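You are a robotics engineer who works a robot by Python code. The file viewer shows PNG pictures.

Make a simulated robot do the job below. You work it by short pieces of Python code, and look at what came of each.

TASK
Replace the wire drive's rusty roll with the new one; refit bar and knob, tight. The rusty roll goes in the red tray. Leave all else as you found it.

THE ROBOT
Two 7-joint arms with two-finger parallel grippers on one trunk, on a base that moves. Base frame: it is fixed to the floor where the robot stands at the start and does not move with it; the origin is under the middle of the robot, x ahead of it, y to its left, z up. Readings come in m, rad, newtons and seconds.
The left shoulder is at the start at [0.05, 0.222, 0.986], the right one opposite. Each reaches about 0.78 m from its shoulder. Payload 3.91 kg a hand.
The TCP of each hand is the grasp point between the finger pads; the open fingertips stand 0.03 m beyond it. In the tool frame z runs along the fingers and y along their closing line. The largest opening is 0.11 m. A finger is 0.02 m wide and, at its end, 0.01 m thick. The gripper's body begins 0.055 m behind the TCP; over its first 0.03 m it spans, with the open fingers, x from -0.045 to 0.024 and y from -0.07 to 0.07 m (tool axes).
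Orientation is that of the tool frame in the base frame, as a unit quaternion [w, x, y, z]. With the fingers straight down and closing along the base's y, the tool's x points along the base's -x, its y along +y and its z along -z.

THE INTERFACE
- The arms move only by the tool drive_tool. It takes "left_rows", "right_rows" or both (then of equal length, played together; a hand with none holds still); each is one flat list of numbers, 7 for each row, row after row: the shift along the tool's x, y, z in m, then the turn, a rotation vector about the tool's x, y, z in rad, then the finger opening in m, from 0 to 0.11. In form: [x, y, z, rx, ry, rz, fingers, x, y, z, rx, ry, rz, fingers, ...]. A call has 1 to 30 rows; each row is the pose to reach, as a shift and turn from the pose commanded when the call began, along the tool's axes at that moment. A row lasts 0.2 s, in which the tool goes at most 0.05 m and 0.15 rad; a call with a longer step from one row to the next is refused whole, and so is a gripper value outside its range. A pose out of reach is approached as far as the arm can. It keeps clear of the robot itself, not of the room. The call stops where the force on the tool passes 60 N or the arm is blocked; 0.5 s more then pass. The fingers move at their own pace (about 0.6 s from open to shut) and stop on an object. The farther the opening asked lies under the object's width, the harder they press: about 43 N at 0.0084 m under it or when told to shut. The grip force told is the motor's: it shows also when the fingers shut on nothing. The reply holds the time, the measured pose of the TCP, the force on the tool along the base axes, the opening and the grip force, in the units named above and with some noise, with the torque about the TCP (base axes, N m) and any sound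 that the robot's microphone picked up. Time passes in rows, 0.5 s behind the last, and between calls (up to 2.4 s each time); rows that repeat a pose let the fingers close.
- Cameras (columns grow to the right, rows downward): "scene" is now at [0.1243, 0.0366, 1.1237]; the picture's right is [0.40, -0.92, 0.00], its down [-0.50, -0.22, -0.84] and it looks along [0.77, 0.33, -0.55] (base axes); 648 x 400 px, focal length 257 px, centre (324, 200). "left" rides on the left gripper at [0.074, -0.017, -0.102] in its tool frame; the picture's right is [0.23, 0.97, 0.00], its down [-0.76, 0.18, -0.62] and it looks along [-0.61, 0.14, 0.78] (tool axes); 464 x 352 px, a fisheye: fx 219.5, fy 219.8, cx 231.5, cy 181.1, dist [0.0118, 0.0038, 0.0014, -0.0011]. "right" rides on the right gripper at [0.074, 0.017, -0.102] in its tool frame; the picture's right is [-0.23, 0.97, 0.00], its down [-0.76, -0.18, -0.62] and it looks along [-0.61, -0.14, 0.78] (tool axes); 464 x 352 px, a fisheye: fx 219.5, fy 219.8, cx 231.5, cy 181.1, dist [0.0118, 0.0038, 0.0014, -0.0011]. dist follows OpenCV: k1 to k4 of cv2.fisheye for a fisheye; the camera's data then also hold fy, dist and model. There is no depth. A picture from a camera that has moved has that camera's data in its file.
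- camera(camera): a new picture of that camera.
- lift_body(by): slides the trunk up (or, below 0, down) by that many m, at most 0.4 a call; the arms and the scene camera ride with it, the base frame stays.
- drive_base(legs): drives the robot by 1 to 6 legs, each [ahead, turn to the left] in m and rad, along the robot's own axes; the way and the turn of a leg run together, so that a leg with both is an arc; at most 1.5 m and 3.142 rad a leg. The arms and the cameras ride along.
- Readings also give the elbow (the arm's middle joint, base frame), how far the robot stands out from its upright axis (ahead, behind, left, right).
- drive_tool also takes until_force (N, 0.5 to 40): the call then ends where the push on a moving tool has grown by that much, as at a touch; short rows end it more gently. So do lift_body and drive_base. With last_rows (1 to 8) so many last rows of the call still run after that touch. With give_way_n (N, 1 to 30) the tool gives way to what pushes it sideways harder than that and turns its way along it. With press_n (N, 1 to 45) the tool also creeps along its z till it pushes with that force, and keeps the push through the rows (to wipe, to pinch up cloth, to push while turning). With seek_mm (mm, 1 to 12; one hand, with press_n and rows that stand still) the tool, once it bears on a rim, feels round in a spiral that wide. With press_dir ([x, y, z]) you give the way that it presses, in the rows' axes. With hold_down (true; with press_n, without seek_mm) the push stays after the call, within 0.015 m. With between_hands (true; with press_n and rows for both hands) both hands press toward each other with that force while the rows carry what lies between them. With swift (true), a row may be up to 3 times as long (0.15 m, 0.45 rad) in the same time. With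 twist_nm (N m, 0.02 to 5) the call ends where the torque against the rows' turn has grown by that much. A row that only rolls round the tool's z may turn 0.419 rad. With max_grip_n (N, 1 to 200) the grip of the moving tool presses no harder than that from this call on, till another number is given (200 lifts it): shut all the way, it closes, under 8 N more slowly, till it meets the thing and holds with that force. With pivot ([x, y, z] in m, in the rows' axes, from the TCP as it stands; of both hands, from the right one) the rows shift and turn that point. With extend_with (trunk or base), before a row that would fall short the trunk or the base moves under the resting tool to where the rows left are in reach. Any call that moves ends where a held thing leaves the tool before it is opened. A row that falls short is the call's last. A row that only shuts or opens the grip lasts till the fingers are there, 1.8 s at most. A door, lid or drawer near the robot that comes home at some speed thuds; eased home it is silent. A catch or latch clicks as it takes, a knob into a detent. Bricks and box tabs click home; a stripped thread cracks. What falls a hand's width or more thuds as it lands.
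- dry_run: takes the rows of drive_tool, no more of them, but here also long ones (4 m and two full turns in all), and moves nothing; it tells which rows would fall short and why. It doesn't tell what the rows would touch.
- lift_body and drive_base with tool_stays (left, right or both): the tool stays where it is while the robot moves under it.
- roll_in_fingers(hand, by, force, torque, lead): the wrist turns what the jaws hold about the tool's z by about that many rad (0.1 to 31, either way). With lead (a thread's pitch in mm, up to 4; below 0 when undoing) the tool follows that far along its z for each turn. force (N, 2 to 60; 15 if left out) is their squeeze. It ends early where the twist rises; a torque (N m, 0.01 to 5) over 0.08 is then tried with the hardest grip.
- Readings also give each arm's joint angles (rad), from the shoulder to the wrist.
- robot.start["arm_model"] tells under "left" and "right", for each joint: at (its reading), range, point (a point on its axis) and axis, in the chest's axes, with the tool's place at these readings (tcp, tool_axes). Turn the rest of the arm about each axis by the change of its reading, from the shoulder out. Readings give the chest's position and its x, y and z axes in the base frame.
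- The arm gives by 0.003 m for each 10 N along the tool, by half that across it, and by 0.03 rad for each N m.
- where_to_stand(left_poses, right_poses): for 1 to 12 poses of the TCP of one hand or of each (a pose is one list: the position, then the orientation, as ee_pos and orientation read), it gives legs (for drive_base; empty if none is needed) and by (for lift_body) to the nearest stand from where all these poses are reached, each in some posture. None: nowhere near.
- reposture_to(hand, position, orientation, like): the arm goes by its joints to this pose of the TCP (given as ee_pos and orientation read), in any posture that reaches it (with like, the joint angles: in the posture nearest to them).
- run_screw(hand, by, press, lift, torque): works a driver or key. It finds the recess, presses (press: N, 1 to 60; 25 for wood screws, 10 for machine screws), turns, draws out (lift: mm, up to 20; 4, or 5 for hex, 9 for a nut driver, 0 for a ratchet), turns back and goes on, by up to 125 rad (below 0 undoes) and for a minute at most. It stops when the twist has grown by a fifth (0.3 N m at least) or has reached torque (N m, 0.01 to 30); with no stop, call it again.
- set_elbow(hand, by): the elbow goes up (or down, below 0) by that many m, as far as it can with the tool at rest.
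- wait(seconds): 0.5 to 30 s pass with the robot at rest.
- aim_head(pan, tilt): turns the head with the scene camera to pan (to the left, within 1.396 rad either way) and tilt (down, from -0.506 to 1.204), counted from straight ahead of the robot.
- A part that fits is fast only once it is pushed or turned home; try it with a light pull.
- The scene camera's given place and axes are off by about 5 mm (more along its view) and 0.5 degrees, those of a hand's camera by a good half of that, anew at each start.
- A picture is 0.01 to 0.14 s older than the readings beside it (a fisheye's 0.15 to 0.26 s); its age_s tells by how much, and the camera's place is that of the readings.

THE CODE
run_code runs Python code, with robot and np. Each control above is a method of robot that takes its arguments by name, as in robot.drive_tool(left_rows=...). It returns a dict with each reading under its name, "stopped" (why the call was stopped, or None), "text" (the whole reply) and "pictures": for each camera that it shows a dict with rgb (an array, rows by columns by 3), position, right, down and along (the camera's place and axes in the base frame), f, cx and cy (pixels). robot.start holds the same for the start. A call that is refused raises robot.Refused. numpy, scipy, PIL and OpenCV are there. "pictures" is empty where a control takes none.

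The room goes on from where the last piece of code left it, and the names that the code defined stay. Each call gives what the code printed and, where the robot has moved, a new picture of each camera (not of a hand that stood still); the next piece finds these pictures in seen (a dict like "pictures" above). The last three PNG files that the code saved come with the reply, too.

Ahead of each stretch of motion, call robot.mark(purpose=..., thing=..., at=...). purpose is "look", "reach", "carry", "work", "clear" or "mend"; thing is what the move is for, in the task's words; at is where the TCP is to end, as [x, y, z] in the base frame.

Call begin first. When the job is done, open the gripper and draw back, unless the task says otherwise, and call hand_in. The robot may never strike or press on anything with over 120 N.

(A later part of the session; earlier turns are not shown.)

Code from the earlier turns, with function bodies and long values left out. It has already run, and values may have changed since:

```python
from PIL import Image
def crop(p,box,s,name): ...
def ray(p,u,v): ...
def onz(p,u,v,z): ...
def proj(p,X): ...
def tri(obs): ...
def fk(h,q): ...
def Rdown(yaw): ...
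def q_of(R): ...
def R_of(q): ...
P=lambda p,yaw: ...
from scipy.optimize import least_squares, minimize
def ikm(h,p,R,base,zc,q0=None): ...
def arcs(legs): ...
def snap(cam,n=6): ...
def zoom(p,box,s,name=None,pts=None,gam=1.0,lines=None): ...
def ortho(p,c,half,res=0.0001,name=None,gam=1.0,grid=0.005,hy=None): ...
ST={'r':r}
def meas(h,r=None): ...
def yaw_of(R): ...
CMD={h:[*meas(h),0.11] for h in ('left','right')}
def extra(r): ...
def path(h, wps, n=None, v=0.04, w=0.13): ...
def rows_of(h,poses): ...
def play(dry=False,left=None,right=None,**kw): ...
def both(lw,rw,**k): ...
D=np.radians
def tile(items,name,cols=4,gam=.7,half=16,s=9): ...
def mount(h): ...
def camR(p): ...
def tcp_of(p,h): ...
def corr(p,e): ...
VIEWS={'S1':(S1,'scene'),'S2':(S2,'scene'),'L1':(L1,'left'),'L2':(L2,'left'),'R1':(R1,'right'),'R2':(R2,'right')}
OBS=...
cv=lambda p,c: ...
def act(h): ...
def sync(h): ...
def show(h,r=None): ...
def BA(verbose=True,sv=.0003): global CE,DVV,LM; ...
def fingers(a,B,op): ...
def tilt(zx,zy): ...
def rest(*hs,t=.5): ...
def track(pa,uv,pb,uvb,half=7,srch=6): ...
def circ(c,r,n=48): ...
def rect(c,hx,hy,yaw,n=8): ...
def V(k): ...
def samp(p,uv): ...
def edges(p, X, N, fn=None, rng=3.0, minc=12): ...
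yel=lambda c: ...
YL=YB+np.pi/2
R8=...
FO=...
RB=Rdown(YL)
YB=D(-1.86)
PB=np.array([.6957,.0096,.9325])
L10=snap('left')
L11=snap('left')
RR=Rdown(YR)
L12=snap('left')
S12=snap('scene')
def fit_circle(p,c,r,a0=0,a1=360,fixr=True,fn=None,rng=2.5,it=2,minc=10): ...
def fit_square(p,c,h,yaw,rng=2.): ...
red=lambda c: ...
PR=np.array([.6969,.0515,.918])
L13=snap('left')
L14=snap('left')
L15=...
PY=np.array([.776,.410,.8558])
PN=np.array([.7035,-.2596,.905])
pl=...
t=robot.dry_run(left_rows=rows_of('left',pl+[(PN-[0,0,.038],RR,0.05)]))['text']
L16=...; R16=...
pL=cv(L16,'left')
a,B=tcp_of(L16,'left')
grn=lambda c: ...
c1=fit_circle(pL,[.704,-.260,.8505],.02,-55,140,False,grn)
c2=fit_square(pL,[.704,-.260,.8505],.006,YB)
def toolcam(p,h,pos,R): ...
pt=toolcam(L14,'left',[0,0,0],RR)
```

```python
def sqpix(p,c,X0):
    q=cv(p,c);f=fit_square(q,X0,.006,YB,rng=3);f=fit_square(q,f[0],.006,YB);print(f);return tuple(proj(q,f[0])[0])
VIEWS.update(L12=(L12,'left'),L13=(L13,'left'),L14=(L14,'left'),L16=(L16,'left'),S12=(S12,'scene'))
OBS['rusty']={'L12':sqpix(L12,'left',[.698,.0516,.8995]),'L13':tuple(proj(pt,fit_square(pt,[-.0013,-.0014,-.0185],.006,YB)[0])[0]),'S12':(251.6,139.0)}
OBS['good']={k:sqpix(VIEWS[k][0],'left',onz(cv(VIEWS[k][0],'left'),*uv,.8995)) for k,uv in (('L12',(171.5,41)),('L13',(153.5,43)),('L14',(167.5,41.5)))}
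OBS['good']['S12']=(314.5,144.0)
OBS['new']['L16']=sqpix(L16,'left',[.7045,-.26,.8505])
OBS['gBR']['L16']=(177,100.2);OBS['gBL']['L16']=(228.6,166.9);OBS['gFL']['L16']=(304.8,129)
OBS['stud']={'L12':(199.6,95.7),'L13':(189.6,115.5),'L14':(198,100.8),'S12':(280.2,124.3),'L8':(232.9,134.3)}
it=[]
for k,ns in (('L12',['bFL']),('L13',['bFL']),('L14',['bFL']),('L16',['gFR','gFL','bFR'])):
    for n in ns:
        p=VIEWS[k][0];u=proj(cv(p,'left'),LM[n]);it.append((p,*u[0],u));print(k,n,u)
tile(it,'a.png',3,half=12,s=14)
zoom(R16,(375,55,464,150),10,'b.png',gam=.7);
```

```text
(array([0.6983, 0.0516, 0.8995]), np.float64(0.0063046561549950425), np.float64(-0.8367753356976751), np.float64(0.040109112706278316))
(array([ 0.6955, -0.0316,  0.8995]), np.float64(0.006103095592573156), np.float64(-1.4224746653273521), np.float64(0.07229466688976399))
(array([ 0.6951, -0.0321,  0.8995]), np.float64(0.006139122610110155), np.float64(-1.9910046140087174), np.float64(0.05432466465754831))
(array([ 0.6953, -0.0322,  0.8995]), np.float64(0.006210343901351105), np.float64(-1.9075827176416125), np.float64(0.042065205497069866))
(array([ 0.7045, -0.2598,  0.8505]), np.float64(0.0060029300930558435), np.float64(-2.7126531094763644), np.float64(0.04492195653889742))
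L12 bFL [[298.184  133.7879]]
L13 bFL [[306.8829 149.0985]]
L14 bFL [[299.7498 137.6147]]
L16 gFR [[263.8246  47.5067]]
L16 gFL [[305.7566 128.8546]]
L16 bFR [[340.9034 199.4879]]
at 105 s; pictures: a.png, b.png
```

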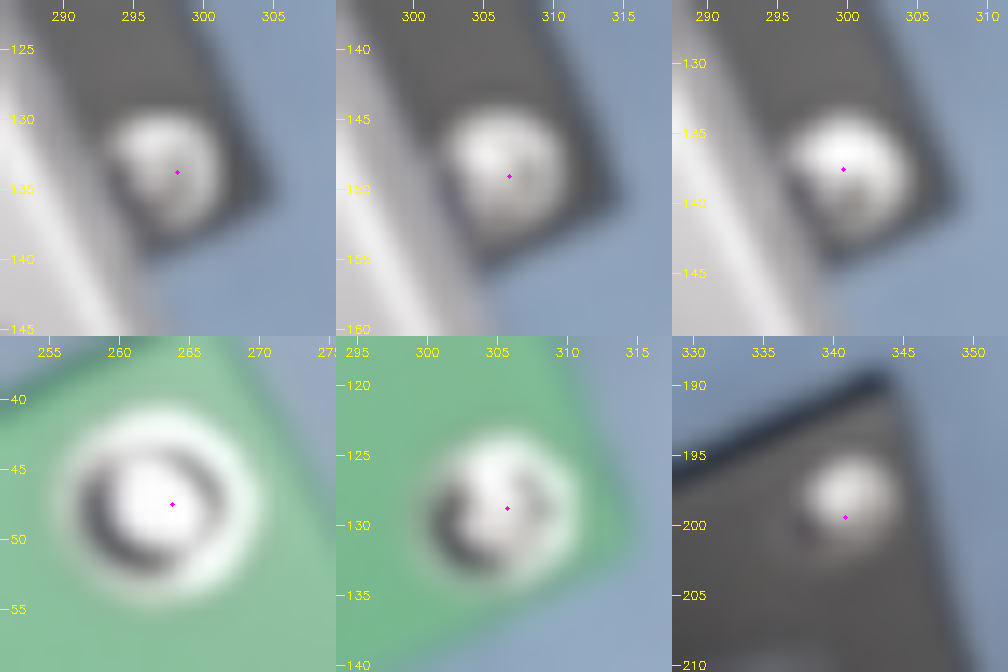

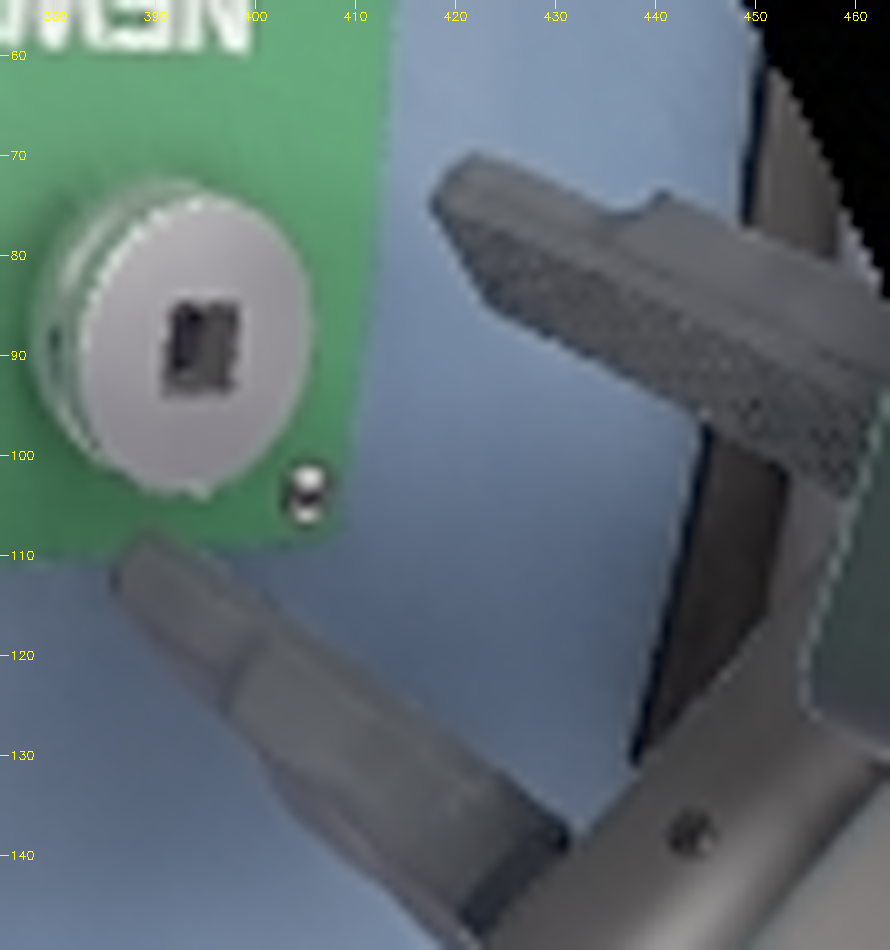

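```python
OBS['bFL'].update(L12=(297.2,133.8),L13=(306.1,149),L14=(300.1,138.1));OBS['gFR']['L16']=(262.8,47.7);OBS['gFL']['L16']=(305.2,128.9);OBS['bFR']['L16']=(340.6,198.8)
VIEWS['R16']=(R16,'right')
for n in ('new','gFL','gFR','gBL','gBR'): OBS[n]['R16']=track(R8,OBS[n]['R8'],R16,OBS[n]['R8'],half=6,srch=3)[0]
FO+=[('R16','left','L16',1,1,.0542,417.2,74.5),('R16','left','L16',-1,1,.0542,423,85)]
BA(sv=.0009)
for k,n in (('L12','rusty'),('L13','rusty'),('L14','rusty'),('L16','new')):
    a,B=tcp_of(corr(VIEWS[k][0],DVV[k]),'left');print(k,a,B[:2,2],np.degrees(yaw_of(B)),LM[n]-a,B.T@(LM[n]-a))
```

```text
cost 87.59767036038613 197 fingers [0.0095 0.0302 0.0009]
scene [-2.8   0.88  1.52  5.76  4.71  1.75]
left [-0.49  1.55 -0.93 -0.17 -2.54  1.56]
right [-0.52  3.22 -1.65  2.99  0.71  2.17]
L1 [-0.02  0.23 -0.49  0.41  0.51  0.27]
L2 [-0.   -0.59  0.2   0.1   0.13 -0.68]
R1 [ 0.2  -0.26  0.04  0.13 -0.79 -0.03]
R2 [-0.74  0.08 -0.75  2.18  1.02 -0.43]
R3 [ 0.52 -0.58 -0.05 -0.78  0.35 -1.25]
L3 [ 0.36 -0.18 -0.28  1.12 -0.68 -0.37]
R4 [ 0.42  1.04  0.54 -0.28  0.83 -0.19]
R6 [-0.21  0.6   0.13  0.21  0.27  0.38]
R8 [ 0.    0.52  0.48 -1.68 -1.08  0.19]
L8 [-0.56 -0.09 -0.38  2.57  0.4  -1.09]
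L12 [ 0.33 -0.3  -1.07 -0.51  0.13  1.42]
L13 [ 0.19 -0.05 -0.22  0.09  1.24  0.04]
L14 [ 0.01 -1.19  1.03 -0.35 -1.2   1.14]
L16 [ 0.24 -0.37  0.19 -0.58 -0.33  2.52]
R16 [ 0.31  0.13 -0.25  0.07  0.61  1.39]
pinL [0.6974 0.0517 0.9093] [0.38 0.36 0.73]
pinR [ 0.6948 -0.0319  0.9089] [0.37 0.37 0.73]
knob [0.6961 0.0097 0.9283] [0.39 0.37 0.76]
new [ 0.7041 -0.2598  0.8504] [0.52 0.5  0.87]
gFL [ 0.6523 -0.2168  0.8309] [0.48 0.5  0.84]
gFR [ 0.6495 -0.2986  0.8307] [0.53 0.52 0.91]
gBL [ 0.7344 -0.2201  0.8309] [0.54 0.5  0.87]
gBR [ 0.7316 -0.3019  0.8307] [0.6  0.53 0.96]
bFL [0.6547 0.1259 0.8289] [0.46 0.44 0.85]
bFR [ 0.6474 -0.103   0.828 ] [0.43 0.45 0.81]
rusty [0.6982 0.0518 0.8986] [0.47 0.48 0.9 ]
good [ 0.6949 -0.0322  0.8988] [0.46 0.42 0.87]
stud [0.6961 0.01   0.9241] [0.39 0.38 0.78]
[]
L12 [0.6981 0.0512 0.9577] [ 0.0036 -0.0014] 43.14426561864814 [ 0.0001  0.0007 -0.0591] [-0.0005  0.0006  0.0591]
L13 [0.699  0.0522 0.9193] [-0.0002 -0.0005] 43.119047621671875 [-0.0007 -0.0003 -0.0207] [0.0007 0.0003 0.0207]
L14 [0.6985 0.051  0.9468] [ 0.0024 -0.0029] 43.06192242290887 [-0.0002  0.0008 -0.0482] [-0.0004  0.001   0.0482]
L16 [ 0.7039 -0.2589  0.9053] [ 0.0005 -0.0003] 42.991273515021255 [ 0.0002 -0.0009 -0.0549] [ 0.0005 -0.0008  0.0549]
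at 105 s; pictures: none, as the robot has not moved
```

```python
PN=np.array([.7038,-.2603,.8700])
robot.mark(purpose="reach",thing="new roll",at=list(PN))
play(left=path('left',[(PN,RR,.048)],n=5)+[(PN,RR,.048),(PN,RR,0.0)])
L17=snap('left');S17=snap('scene')
zoom(L17,(160,70,310,210),7,'a.png',gam=.7);zoom(snap('right'),(360,55,449,150),10,'b.png',gam=.7);
```

```text
left t 107.4 p [ 0.7049 -0.2598  0.8718] (read-p [-0.3 -0.6  0. ] ) yaw 43.18 z [-0.0003 -0.0001] F [0.6, -0.1, -0.2] T [-0.01, 0.01, -0.01] op 0.0388 g 43.2 | stop: None
["left joints allow a turn about the tool's z of: [1.92, -2.094]"]
at 107 s; pictures: scene, left, a.png, b.png
```

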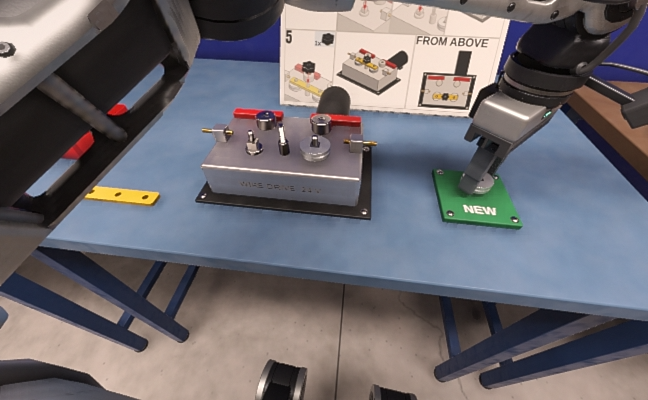

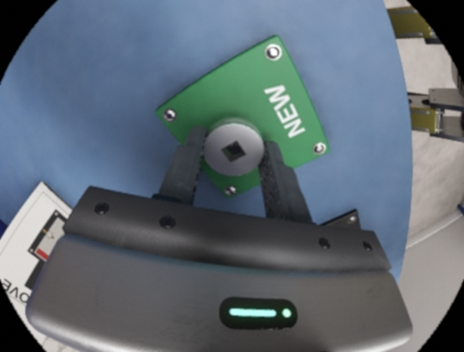

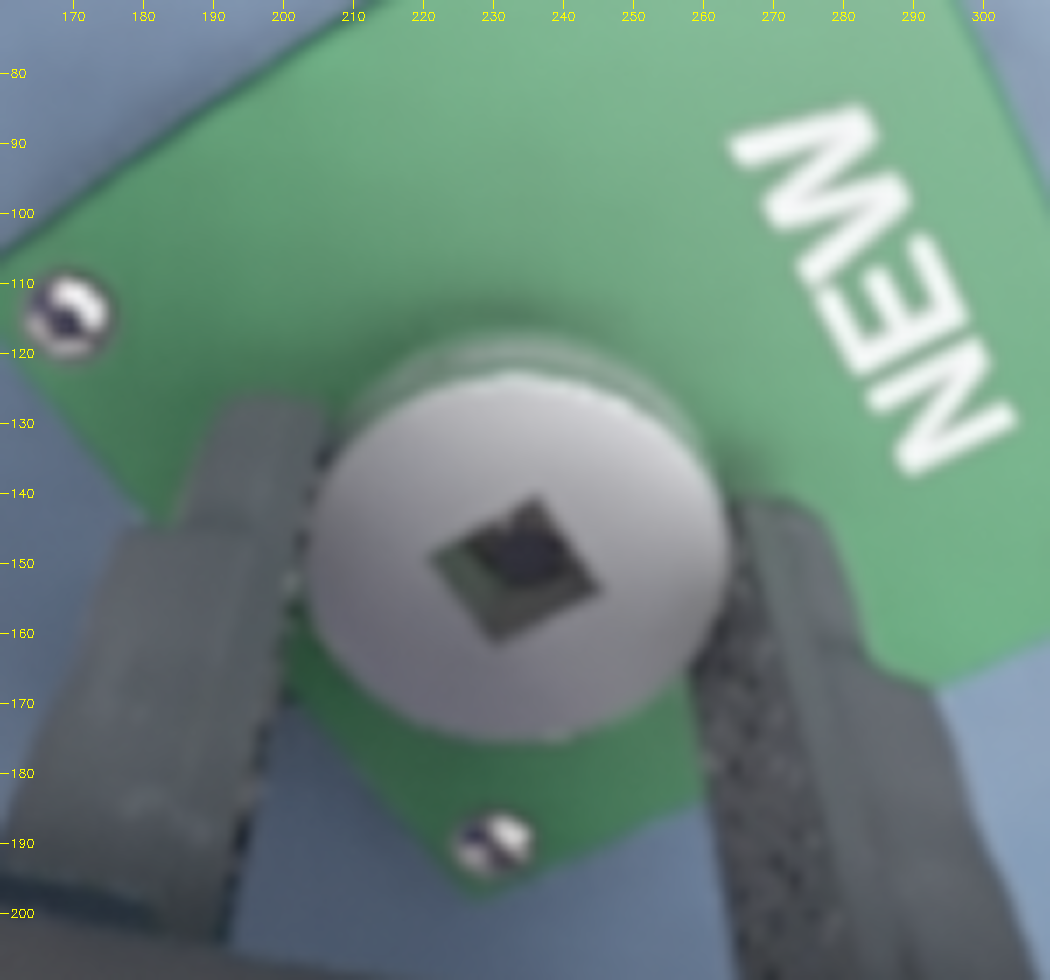

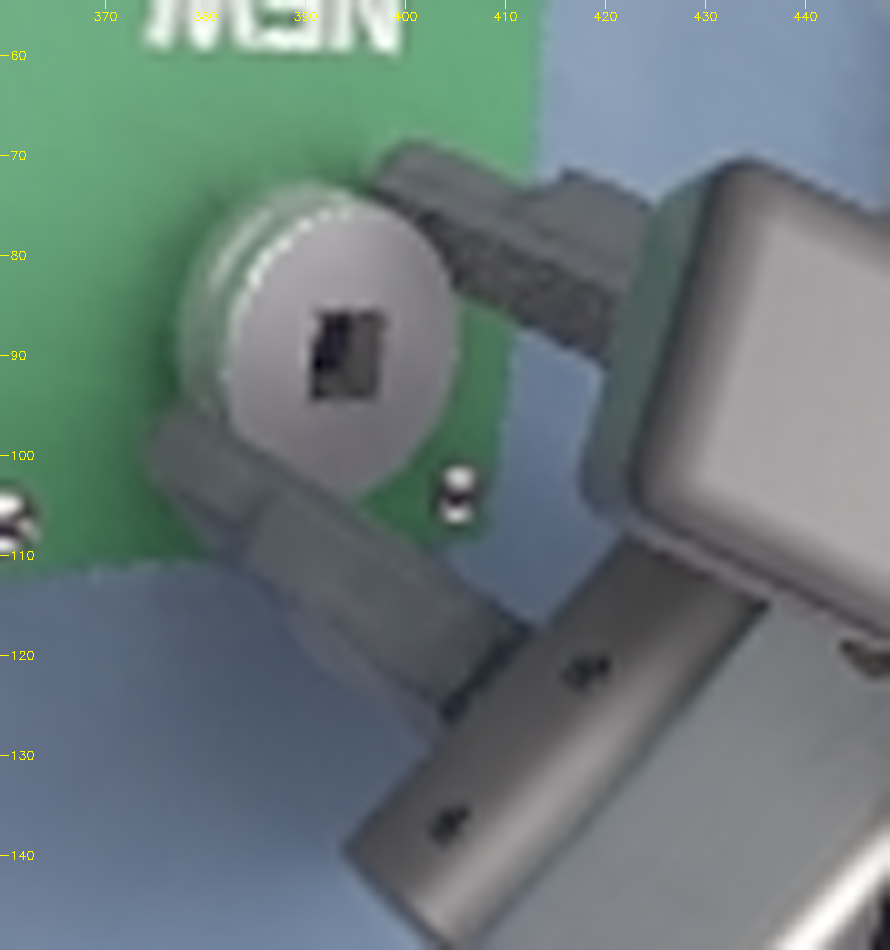

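```python
PH=PR+[0,0,.030]
robot.mark(purpose="carry",thing="new roll",at=list(PH))
upl=[(PN+[0,0,d],RR,0.) for d in (.004,.012,.024)]
sv=list(CMD['left']);CMD['left']=list(upl[-1])
pl=upl+path('left',[([.7035,-.245,.93],RR,0.),([.70,-.14,.975],RR,0.),([.697,.02,.977],RR,0.),(PH+[0,0,.014],RR,0.)])+[(PH+[0,0,.005],RR,0.),(PH,RR,0.)]
CMD['left']=sv
play(left=pl);rest('left')
L18=snap('left');S18=snap('scene')
zoom(L18,(160,70,310,210),7,'a.png',gam=.7);zoom(S18,(205,85,335,180),9,'b.png',gam=.7);
for p in (L14,L15,L18):
    q=toolcam(p,'left',[0,0,0],RR);f=fit_square(q,[-.0004,-.0004,-.0207],.006,YB);print(f)
print(sqpix(L18,'left',onz(cv(L18,'left'),167.5,41.5,.8988)),OBS['good']['L14'],track(L14,OBS['stud']['L14'],L18,OBS['stud']['L14']),OBS['stud']['L14'],track(L14,OBS['bFL']['L14'],L18,OBS['bFL']['L14']),OBS['bFL']['L14'])
```

```text
left t 111.2 p [0.6995 0.0523 0.9489] (read-p [-0.6  0.  -0.2] ) yaw 43.16 z [0.0006 0.0009] F [-1.0, -0.1, -0.7] T [0.03, 0.03, -0.01] op 0.0388 g 43.2 | stop: None
["left joints allow a turn about the tool's z of: [1.92, -4.538]"]
left t 111.7 p [0.6996 0.0521 0.9492] (read-p [-0.7 -0.  -0.3] ) yaw 43.15 z [0.0007 0.0005] F [-0.1, -0.1, -0.8] T [-0.01, 0.02, -0.02] op 0.0388 g 43.4 | stop: None
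(array([-0.0005, -0.0003, -0.0207]), np.float64(0.006109165183387581), np.float64(-1.4569889173435335), np.float64(0.04865896420035154))
(array([-0.0005, -0.0002, -0.0207]), np.float64(0.006150728938136602), np.float64(-2.112112715686792), np.float64(0.03419724523435249))
(array([-0.0007, -0.0006, -0.0207]), np.float64(0.006134782026925843), np.float64(-1.4735882722110385), np.float64(0.01941996072031332))
(array([ 0.6951, -0.0318,  0.8988]), np.float64(0.006080360805261542), np.float64(-2.1231697658198576), np.float64(0.04300335899445375))
(np.float64(168.21652996447904), np.float64(39.82655849033367)) (np.float64(167.0490881957208), np.float64(41.7721047454896)) ((197.5, 95.925), 0.8732078671455383) (198, 100.8) ((299.1, 135.85), 0.9787575602531433) (300.1, 138.1)
at 112 s; pictures: scene, left, a.png, b.png
```

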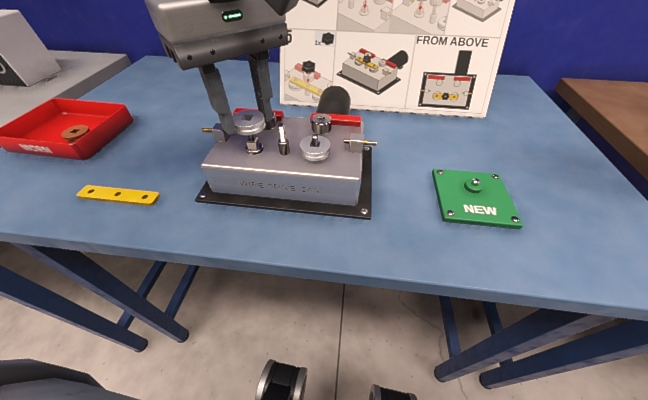

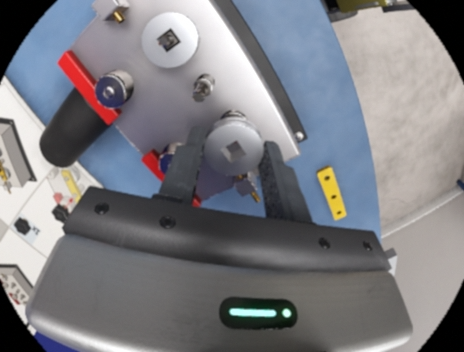

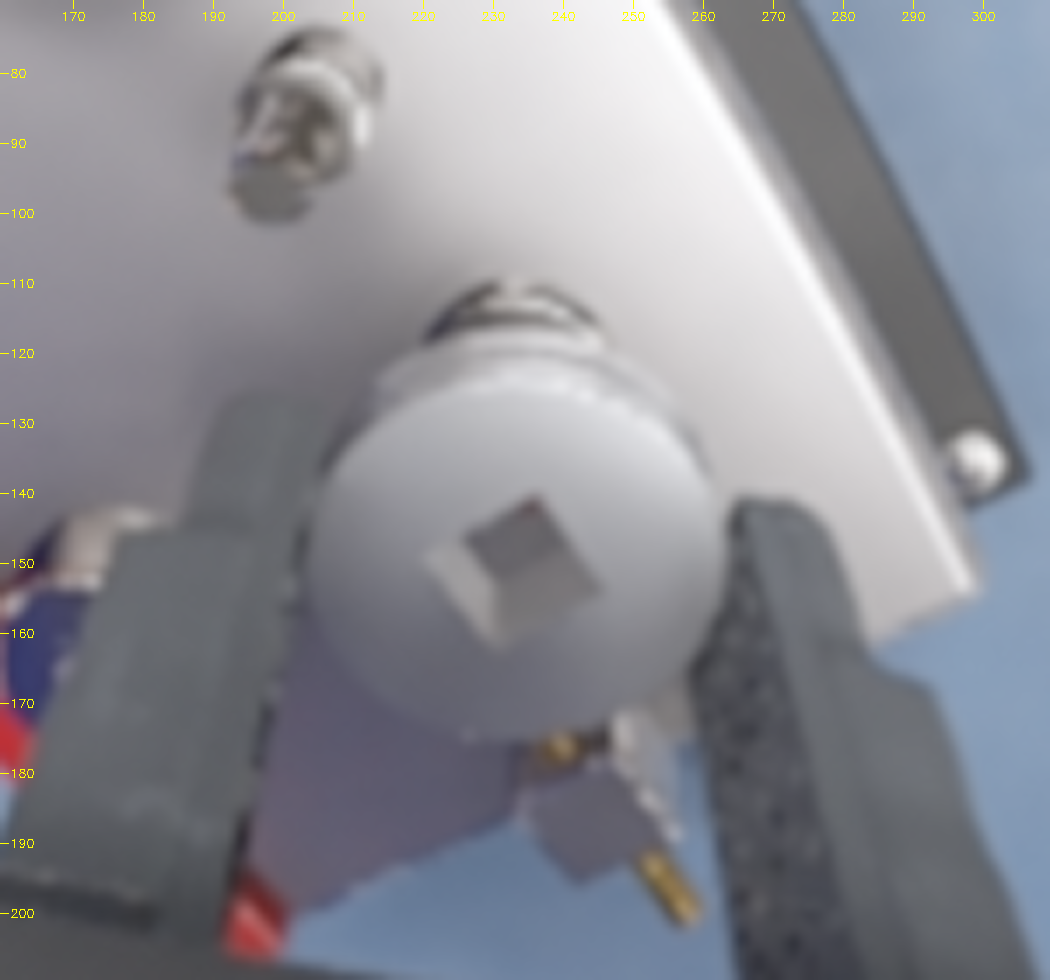

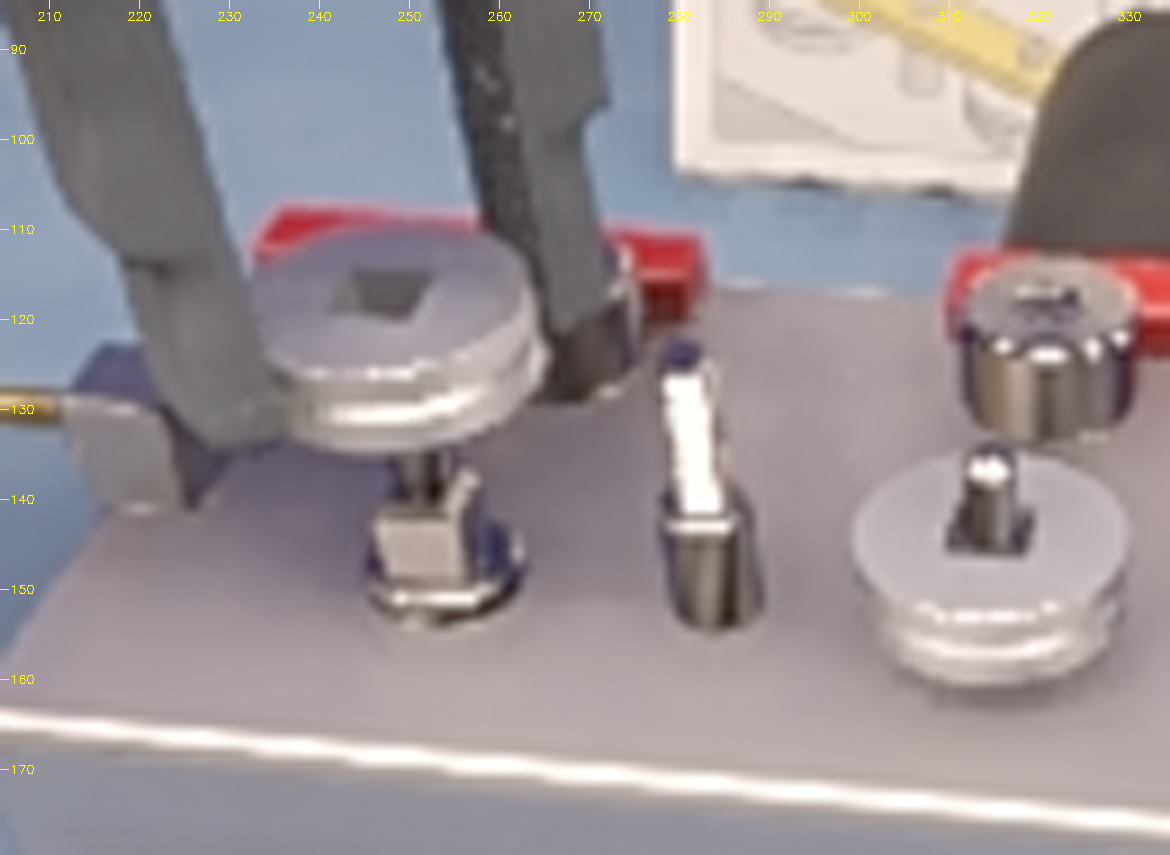

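```python
def pnp(p,h,obs,sp=.0012,sr=.002):
    f=lambda x:np.r_[np.ravel([(proj(cv(corr(p,x),h),LM[n])[0]-uv)/.25 for n,uv in obs.items()]),x[:3]/sp,x[3:]/sr]
    s=least_squares(f,np.zeros(6),x_scale=.001,loss='soft_l1',f_scale=2);a,B=tcp_of(corr(p,s.x),h)
    print('pnp',a,B[:2,2],'yaw %.2f'%np.degrees(yaw_of(B)),'tip',a+B@[0,0,.025],'res',s.fun[:-6].round(1));return a,B
for k in ('L12','L13','L14'): pnp(VIEWS[k][0],'left',{n:OBS[n][k] for n in ('good','stud','bFL')})
a,B=pnp(L18,'left',{'good':(168.2,39.8),'stud':(198.3,96.8),'bFL':(299.1,135.85)})
```

```text
pnp [0.6979 0.0512 0.9578] [ 0.0041 -0.0017] yaw 43.19 tip [0.698  0.0511 0.9328] res [-0.3  0.1  0.3 -0.4  0.1  0.6]
pnp [0.699  0.0521 0.9194] [ 0.0001 -0.0006] yaw 43.08 tip [0.699  0.0521 0.8944] res [ 0.3 -0.  -0.3  0.   0.2 -0. ]
pnp [0.6985 0.051  0.9466] [ 0.0023 -0.0026] yaw 43.09 tip [0.6986 0.0509 0.9216] res [ 0.4  0.2 -0.2 -0.4 -0.4  0.4]
pnp [0.6991 0.0521 0.95  ] [ 0.0007 -0.0007] yaw 43.15 tip [0.6992 0.0521 0.925 ] res [-0.4 -0.7  0.4  0.7 -0.2 -0.3]
at 112 s; pictures: none, as the robot has not moved
```

```python
robot.mark(purpose="carry",thing="new roll",at=list(PR))
PI=PH+[0,.0002,0]
r=play(left=[(PI-[0,0,d],RR,0.) for d in (.004,.009,.014,.018,.021,.024,.027,.029,.031,.033,.035,.037)],until_force=8)
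print(r['left_ee_pos'])
L19=snap('left');S19=snap('scene')
zoom(L19,(160,70,310,210),7,'a.png',gam=.7);zoom(S19,(205,85,335,180),9,'b.png',gam=.7);
g=sqpix(L19,'left',LM['good']+[.0003,0,0]);print(g,OBS['good']['L13'])
```

```text
left t 114.6 p [0.6982 0.0523 0.9187] (read-p [-1.1  0.4 -0.7] ) yaw 43.21 z [-0.0007 -0.0006] F [0.1, 0.2, 0.1] T [0.06, -0.01, 0.01] op 0.0388 g 42.8 | stop: stopped in row 12 (left hand): the force on the tool changed by as much as was asked; the commanded pose now lies on the row's line, as far along as the tool got
["left joints allow a turn about the tool's z of: [1.92, -4.363]", "stopped in row 12 (left hand): the force on the tool changed by as much as was asked; the commanded pose now lies on the row's line, as far along as the tool got"]
[0.6971, 0.0527, 0.918]
(array([ 0.6941, -0.0318,  0.8988]), np.float64(0.006108288146917668), np.float64(-1.6509443017242236), np.float64(0.07082050692315198))
(np.float64(153.27570410915916), np.float64(43.05831523828331)) (np.float64(153.04206567827543), np.float64(42.69884924385312))
at 115 s; pictures: scene, left, a.png, b.png
```

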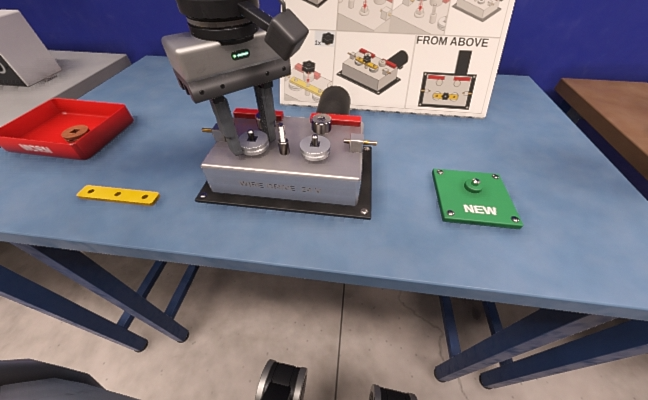

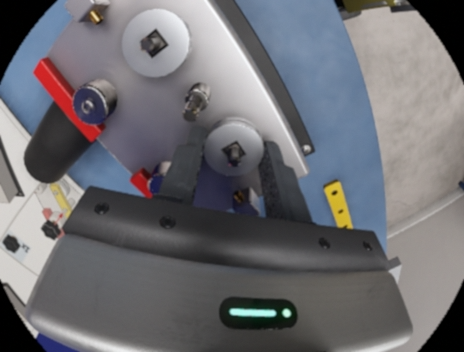

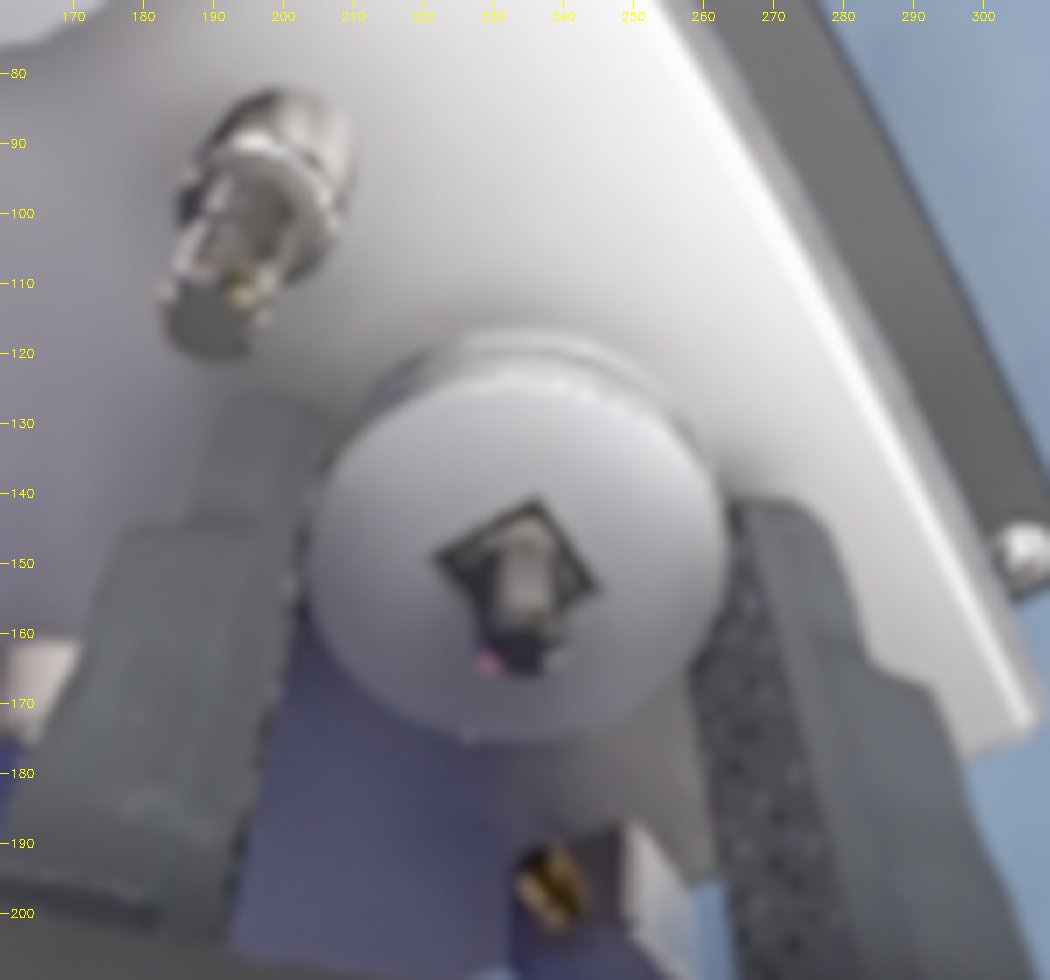

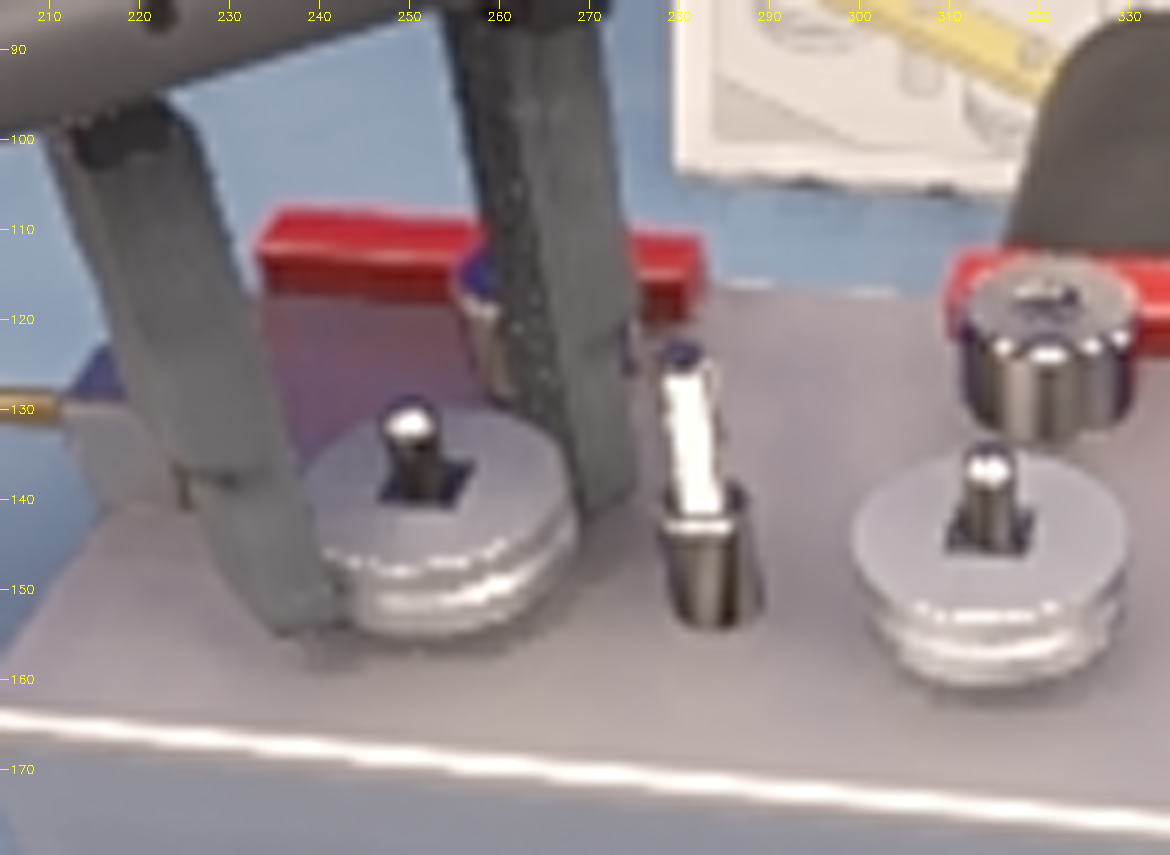

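```python
P0=np.array([PI[0],PI[1],.9178]);CMD['left']=[P0.copy(),RR,0.]
robot.mark(purpose="clear",thing="new roll",at=list(P0+[0,0,.03]))
play(left=[(P0,RR,.050),(P0+[0,0,.008],RR,.05),(P0+[0,0,.03],RR,.05)])
robot.mark(purpose="reach",thing="bar",at=[.645,.25,.864])
PT=np.array([.645,.25,.864])
play(left=path('left',[([.692,.085,.968],Rdown(D(50)),.048),([.655,.215,.945],Rdown(D(80)),.04),([.646,.248,.895],RB,.036),(PT,RB,.036)]));rest('left')
L20=snap('left');S20=snap('scene')
def holes(p,z,c,hs=(-1,0,1)):
    o=[]
    for s in hs:
        X=np.array([c[0],c[1],z])+s*.0418*np.array([-np.sin(YB),np.cos(YB),0])
        f=fit_circle(p,X,.004,0,355,False,lambda c:-c[:,0],rng=3,it=3);o.append(f[0]);print(s,f[:3])
    o=np.array(o);d=o[-1]-o[0];print('mid',o.mean(0),'len',np.linalg.norm(d),'ang',np.degrees(np.arctan2(-d[0],d[1])));return o
holes(toolcam(L11,'left',[0,0,0],RB),-.0245,[0,0]);
holes(toolcam(L20,'left',[0,0,0],RB),-.0365,[0,0]);
zoom(L20,(160,55,310,230),6,'a.png',gam=.7);zoom(S20,(225,110,335,170),11,'b.png',gam=.7);
```

```text
left t 115.7 p [0.6984 0.0521 0.9491] (read-p [-1.4  0.3 -0.8] ) yaw 43.23 z [-0.0003 -0.001 ] F [0.7, 0.5, 1.2] T [0.0, -0.02, 0.0] op 0.0502 g 0.2 | stop: None
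["left joints allow a turn about the tool's z of: [1.92, -4.538]"]
left t 118.4 p [0.6455 0.2514 0.8644] (read-p [-0.5  0.4  0.1] ) yaw 88.48 z [ 0.0006 -0.0003] F [-0.2, 0.4, -0.5] T [-0.06, -0.01, 0.0] op 0.0354 g 0.1 | stop: None
["left joints allow a turn about the tool's z of: [2.094, -3.665]"]
left t 118.9 p [0.6455 0.2513 0.8646] (read-p [-0.4  0.5  0.2] ) yaw 88.49 z [ 0.0006 -0.001 ] F [-0.4, 0.5, -0.1] T [-0.02, 0.0, 0.0] op 0.0354 g 0.0 | stop: None
-1 (array([-0.0013, -0.0418, -0.0245]), np.float64(0.0041951510282245835), np.float64(0.023769099232339233))
0 (array([ 0.0002, -0.0003, -0.0245]), np.float64(0.004124922688054673), np.float64(0.026354159498290577))
1 (array([ 0.0015,  0.0412, -0.0245]), np.float64(0.00391663211502651), np.float64(0.04870750476674429))
mid [ 0.0001 -0.0003 -0.0245] len 0.0830810650875418 ang -1.9049022120725279
-1 (array([-0.0004, -0.0429, -0.0365]), np.float64(0.004165001138581427), np.float64(0.030359504273936612))
0 (array([ 0.0013, -0.0016, -0.0365]), np.float64(0.0040520976352654385), np.float64(0.023523079418509216))
1 (array([ 0.003 ,  0.04  , -0.0365]), np.float64(0.003893308319828418), np.float64(0.017037198586821595))
mid [ 0.0013 -0.0015 -0.0365] len 0.08297623800192348 ang -2.38299149505072
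at 119 s; pictures: scene, left, a.png, b.png
```

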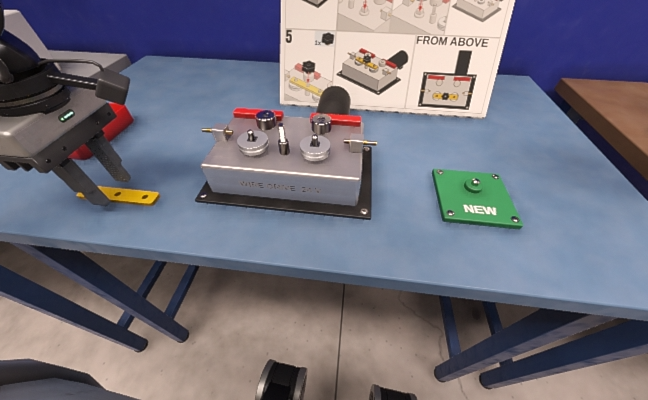

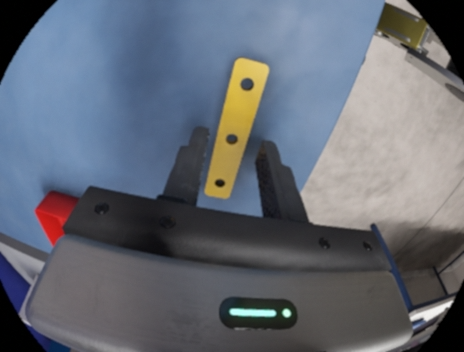

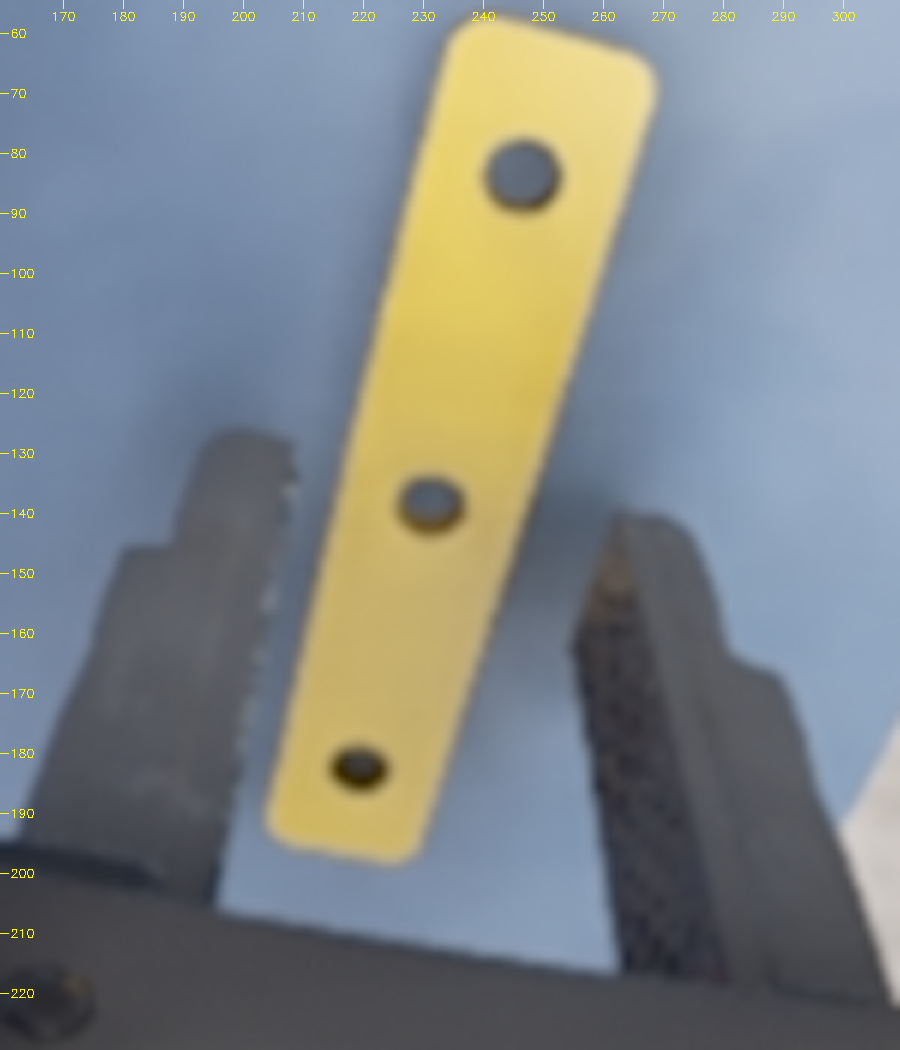

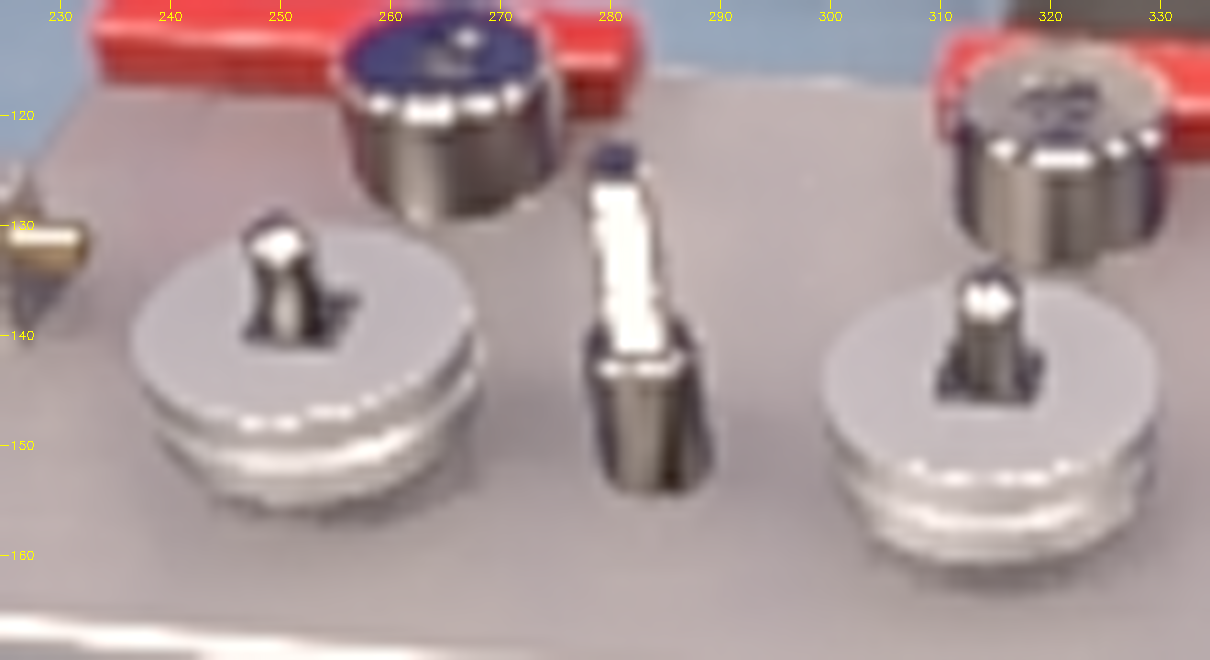

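```python
PG=PT+[.0011,-.0013,-.0118];RG=Rdown(YL-D(.3))
robot.mark(purpose="reach",thing="bar",at=list(PG))
r=play(left=[((PT+PG)/2,RG,.031),(PG,RG,.028),(PG,RG,.028),(PG,RG,0.)])
if 0.019<r['left_opening']<0.024:
    PBH=PB+[0,0,.030]
    robot.mark(purpose="carry",thing="bar",at=list(PBH))
    play(left=path('left',[([.647,.247,.90],RB,0.),([.657,.21,.958],RB,0.),([.693,.04,.976],RB,0.),(PBH+[0,0,.006],RB,0.)])+[(PBH,RB,0.)]);rest('left')
    L21=snap('left');S21=snap('scene')
    for p in (L10,L21): holes(toolcam(p,'left',[0,0,0],RB),-.0245,[0,0],hs=(0,1));
    zoom(L21,(160,55,310,230),6,'a.png',gam=.7);zoom(S21,(220,85,350,180),9,'b.png',gam=.7);
    Image.fromarray(np.hstack([zoom(p,(125,0,320,200),3,gam=.8) for p in (L10,L21)])).save('c.png')
```

```text
left t 120.6 p [0.6467 0.2503 0.8527] (read-p [-0.9 -0.7 -1.6] ) yaw 87.92 z [0.0019 0.0006] F [-0.1, -0.4, -0.1] T [0.0, 0.01, -0.02] op 0.0215 g 42.8 | stop: None
["left joints allow a turn about the tool's z of: [2.094, -3.84]"]
left t 123.4 p [0.6984 0.0111 0.9628] (read-p [-0.7  0.2 -1.5] ) yaw 88.57 z [ 0.0029 -0.0032] F [-0.3, 0.4, -1.3] T [-0.01, -0.01, 0.01] op 0.0215 g 43.1 | stop: None
["left joints allow a turn about the tool's z of: [2.793, -3.665]"]
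left t 123.9 p [0.6983 0.0114 0.9629] (read-p [-0.7  0.1 -1.5] ) yaw 88.54 z [ 0.0029 -0.0023] F [0.8, 0.5, -0.6] T [0.04, 0.02, 0.03] op 0.0215 g 42.6 | stop: None
0 (array([ 0.0002, -0.0001, -0.0245]), np.float64(0.004062812614148238), np.float64(0.080779396744661))
1 (array([ 0.0014,  0.041 , -0.0245]), np.float64(0.004093004226338527), np.float64(0.08312635008047176))
mid [ 0.0008  0.0205 -0.0245] len 0.04114105896699032 ang -1.6004910907793235
0 (array([ 0.0003, -0.0003, -0.0245]), np.float64(0.004550333005195893), np.float64(0.051738335533402666))
1 (array([ 0.0012,  0.0417, -0.0245]), np.float64(0.0038074716387082345), np.float64(0.09290147556919995))
mid [ 0.0008  0.0207 -0.0245] len 0.0419965354122683 ang -1.2437734668993086
at 124 s; pictures: scene, left, a.png, b.png, c.png
```

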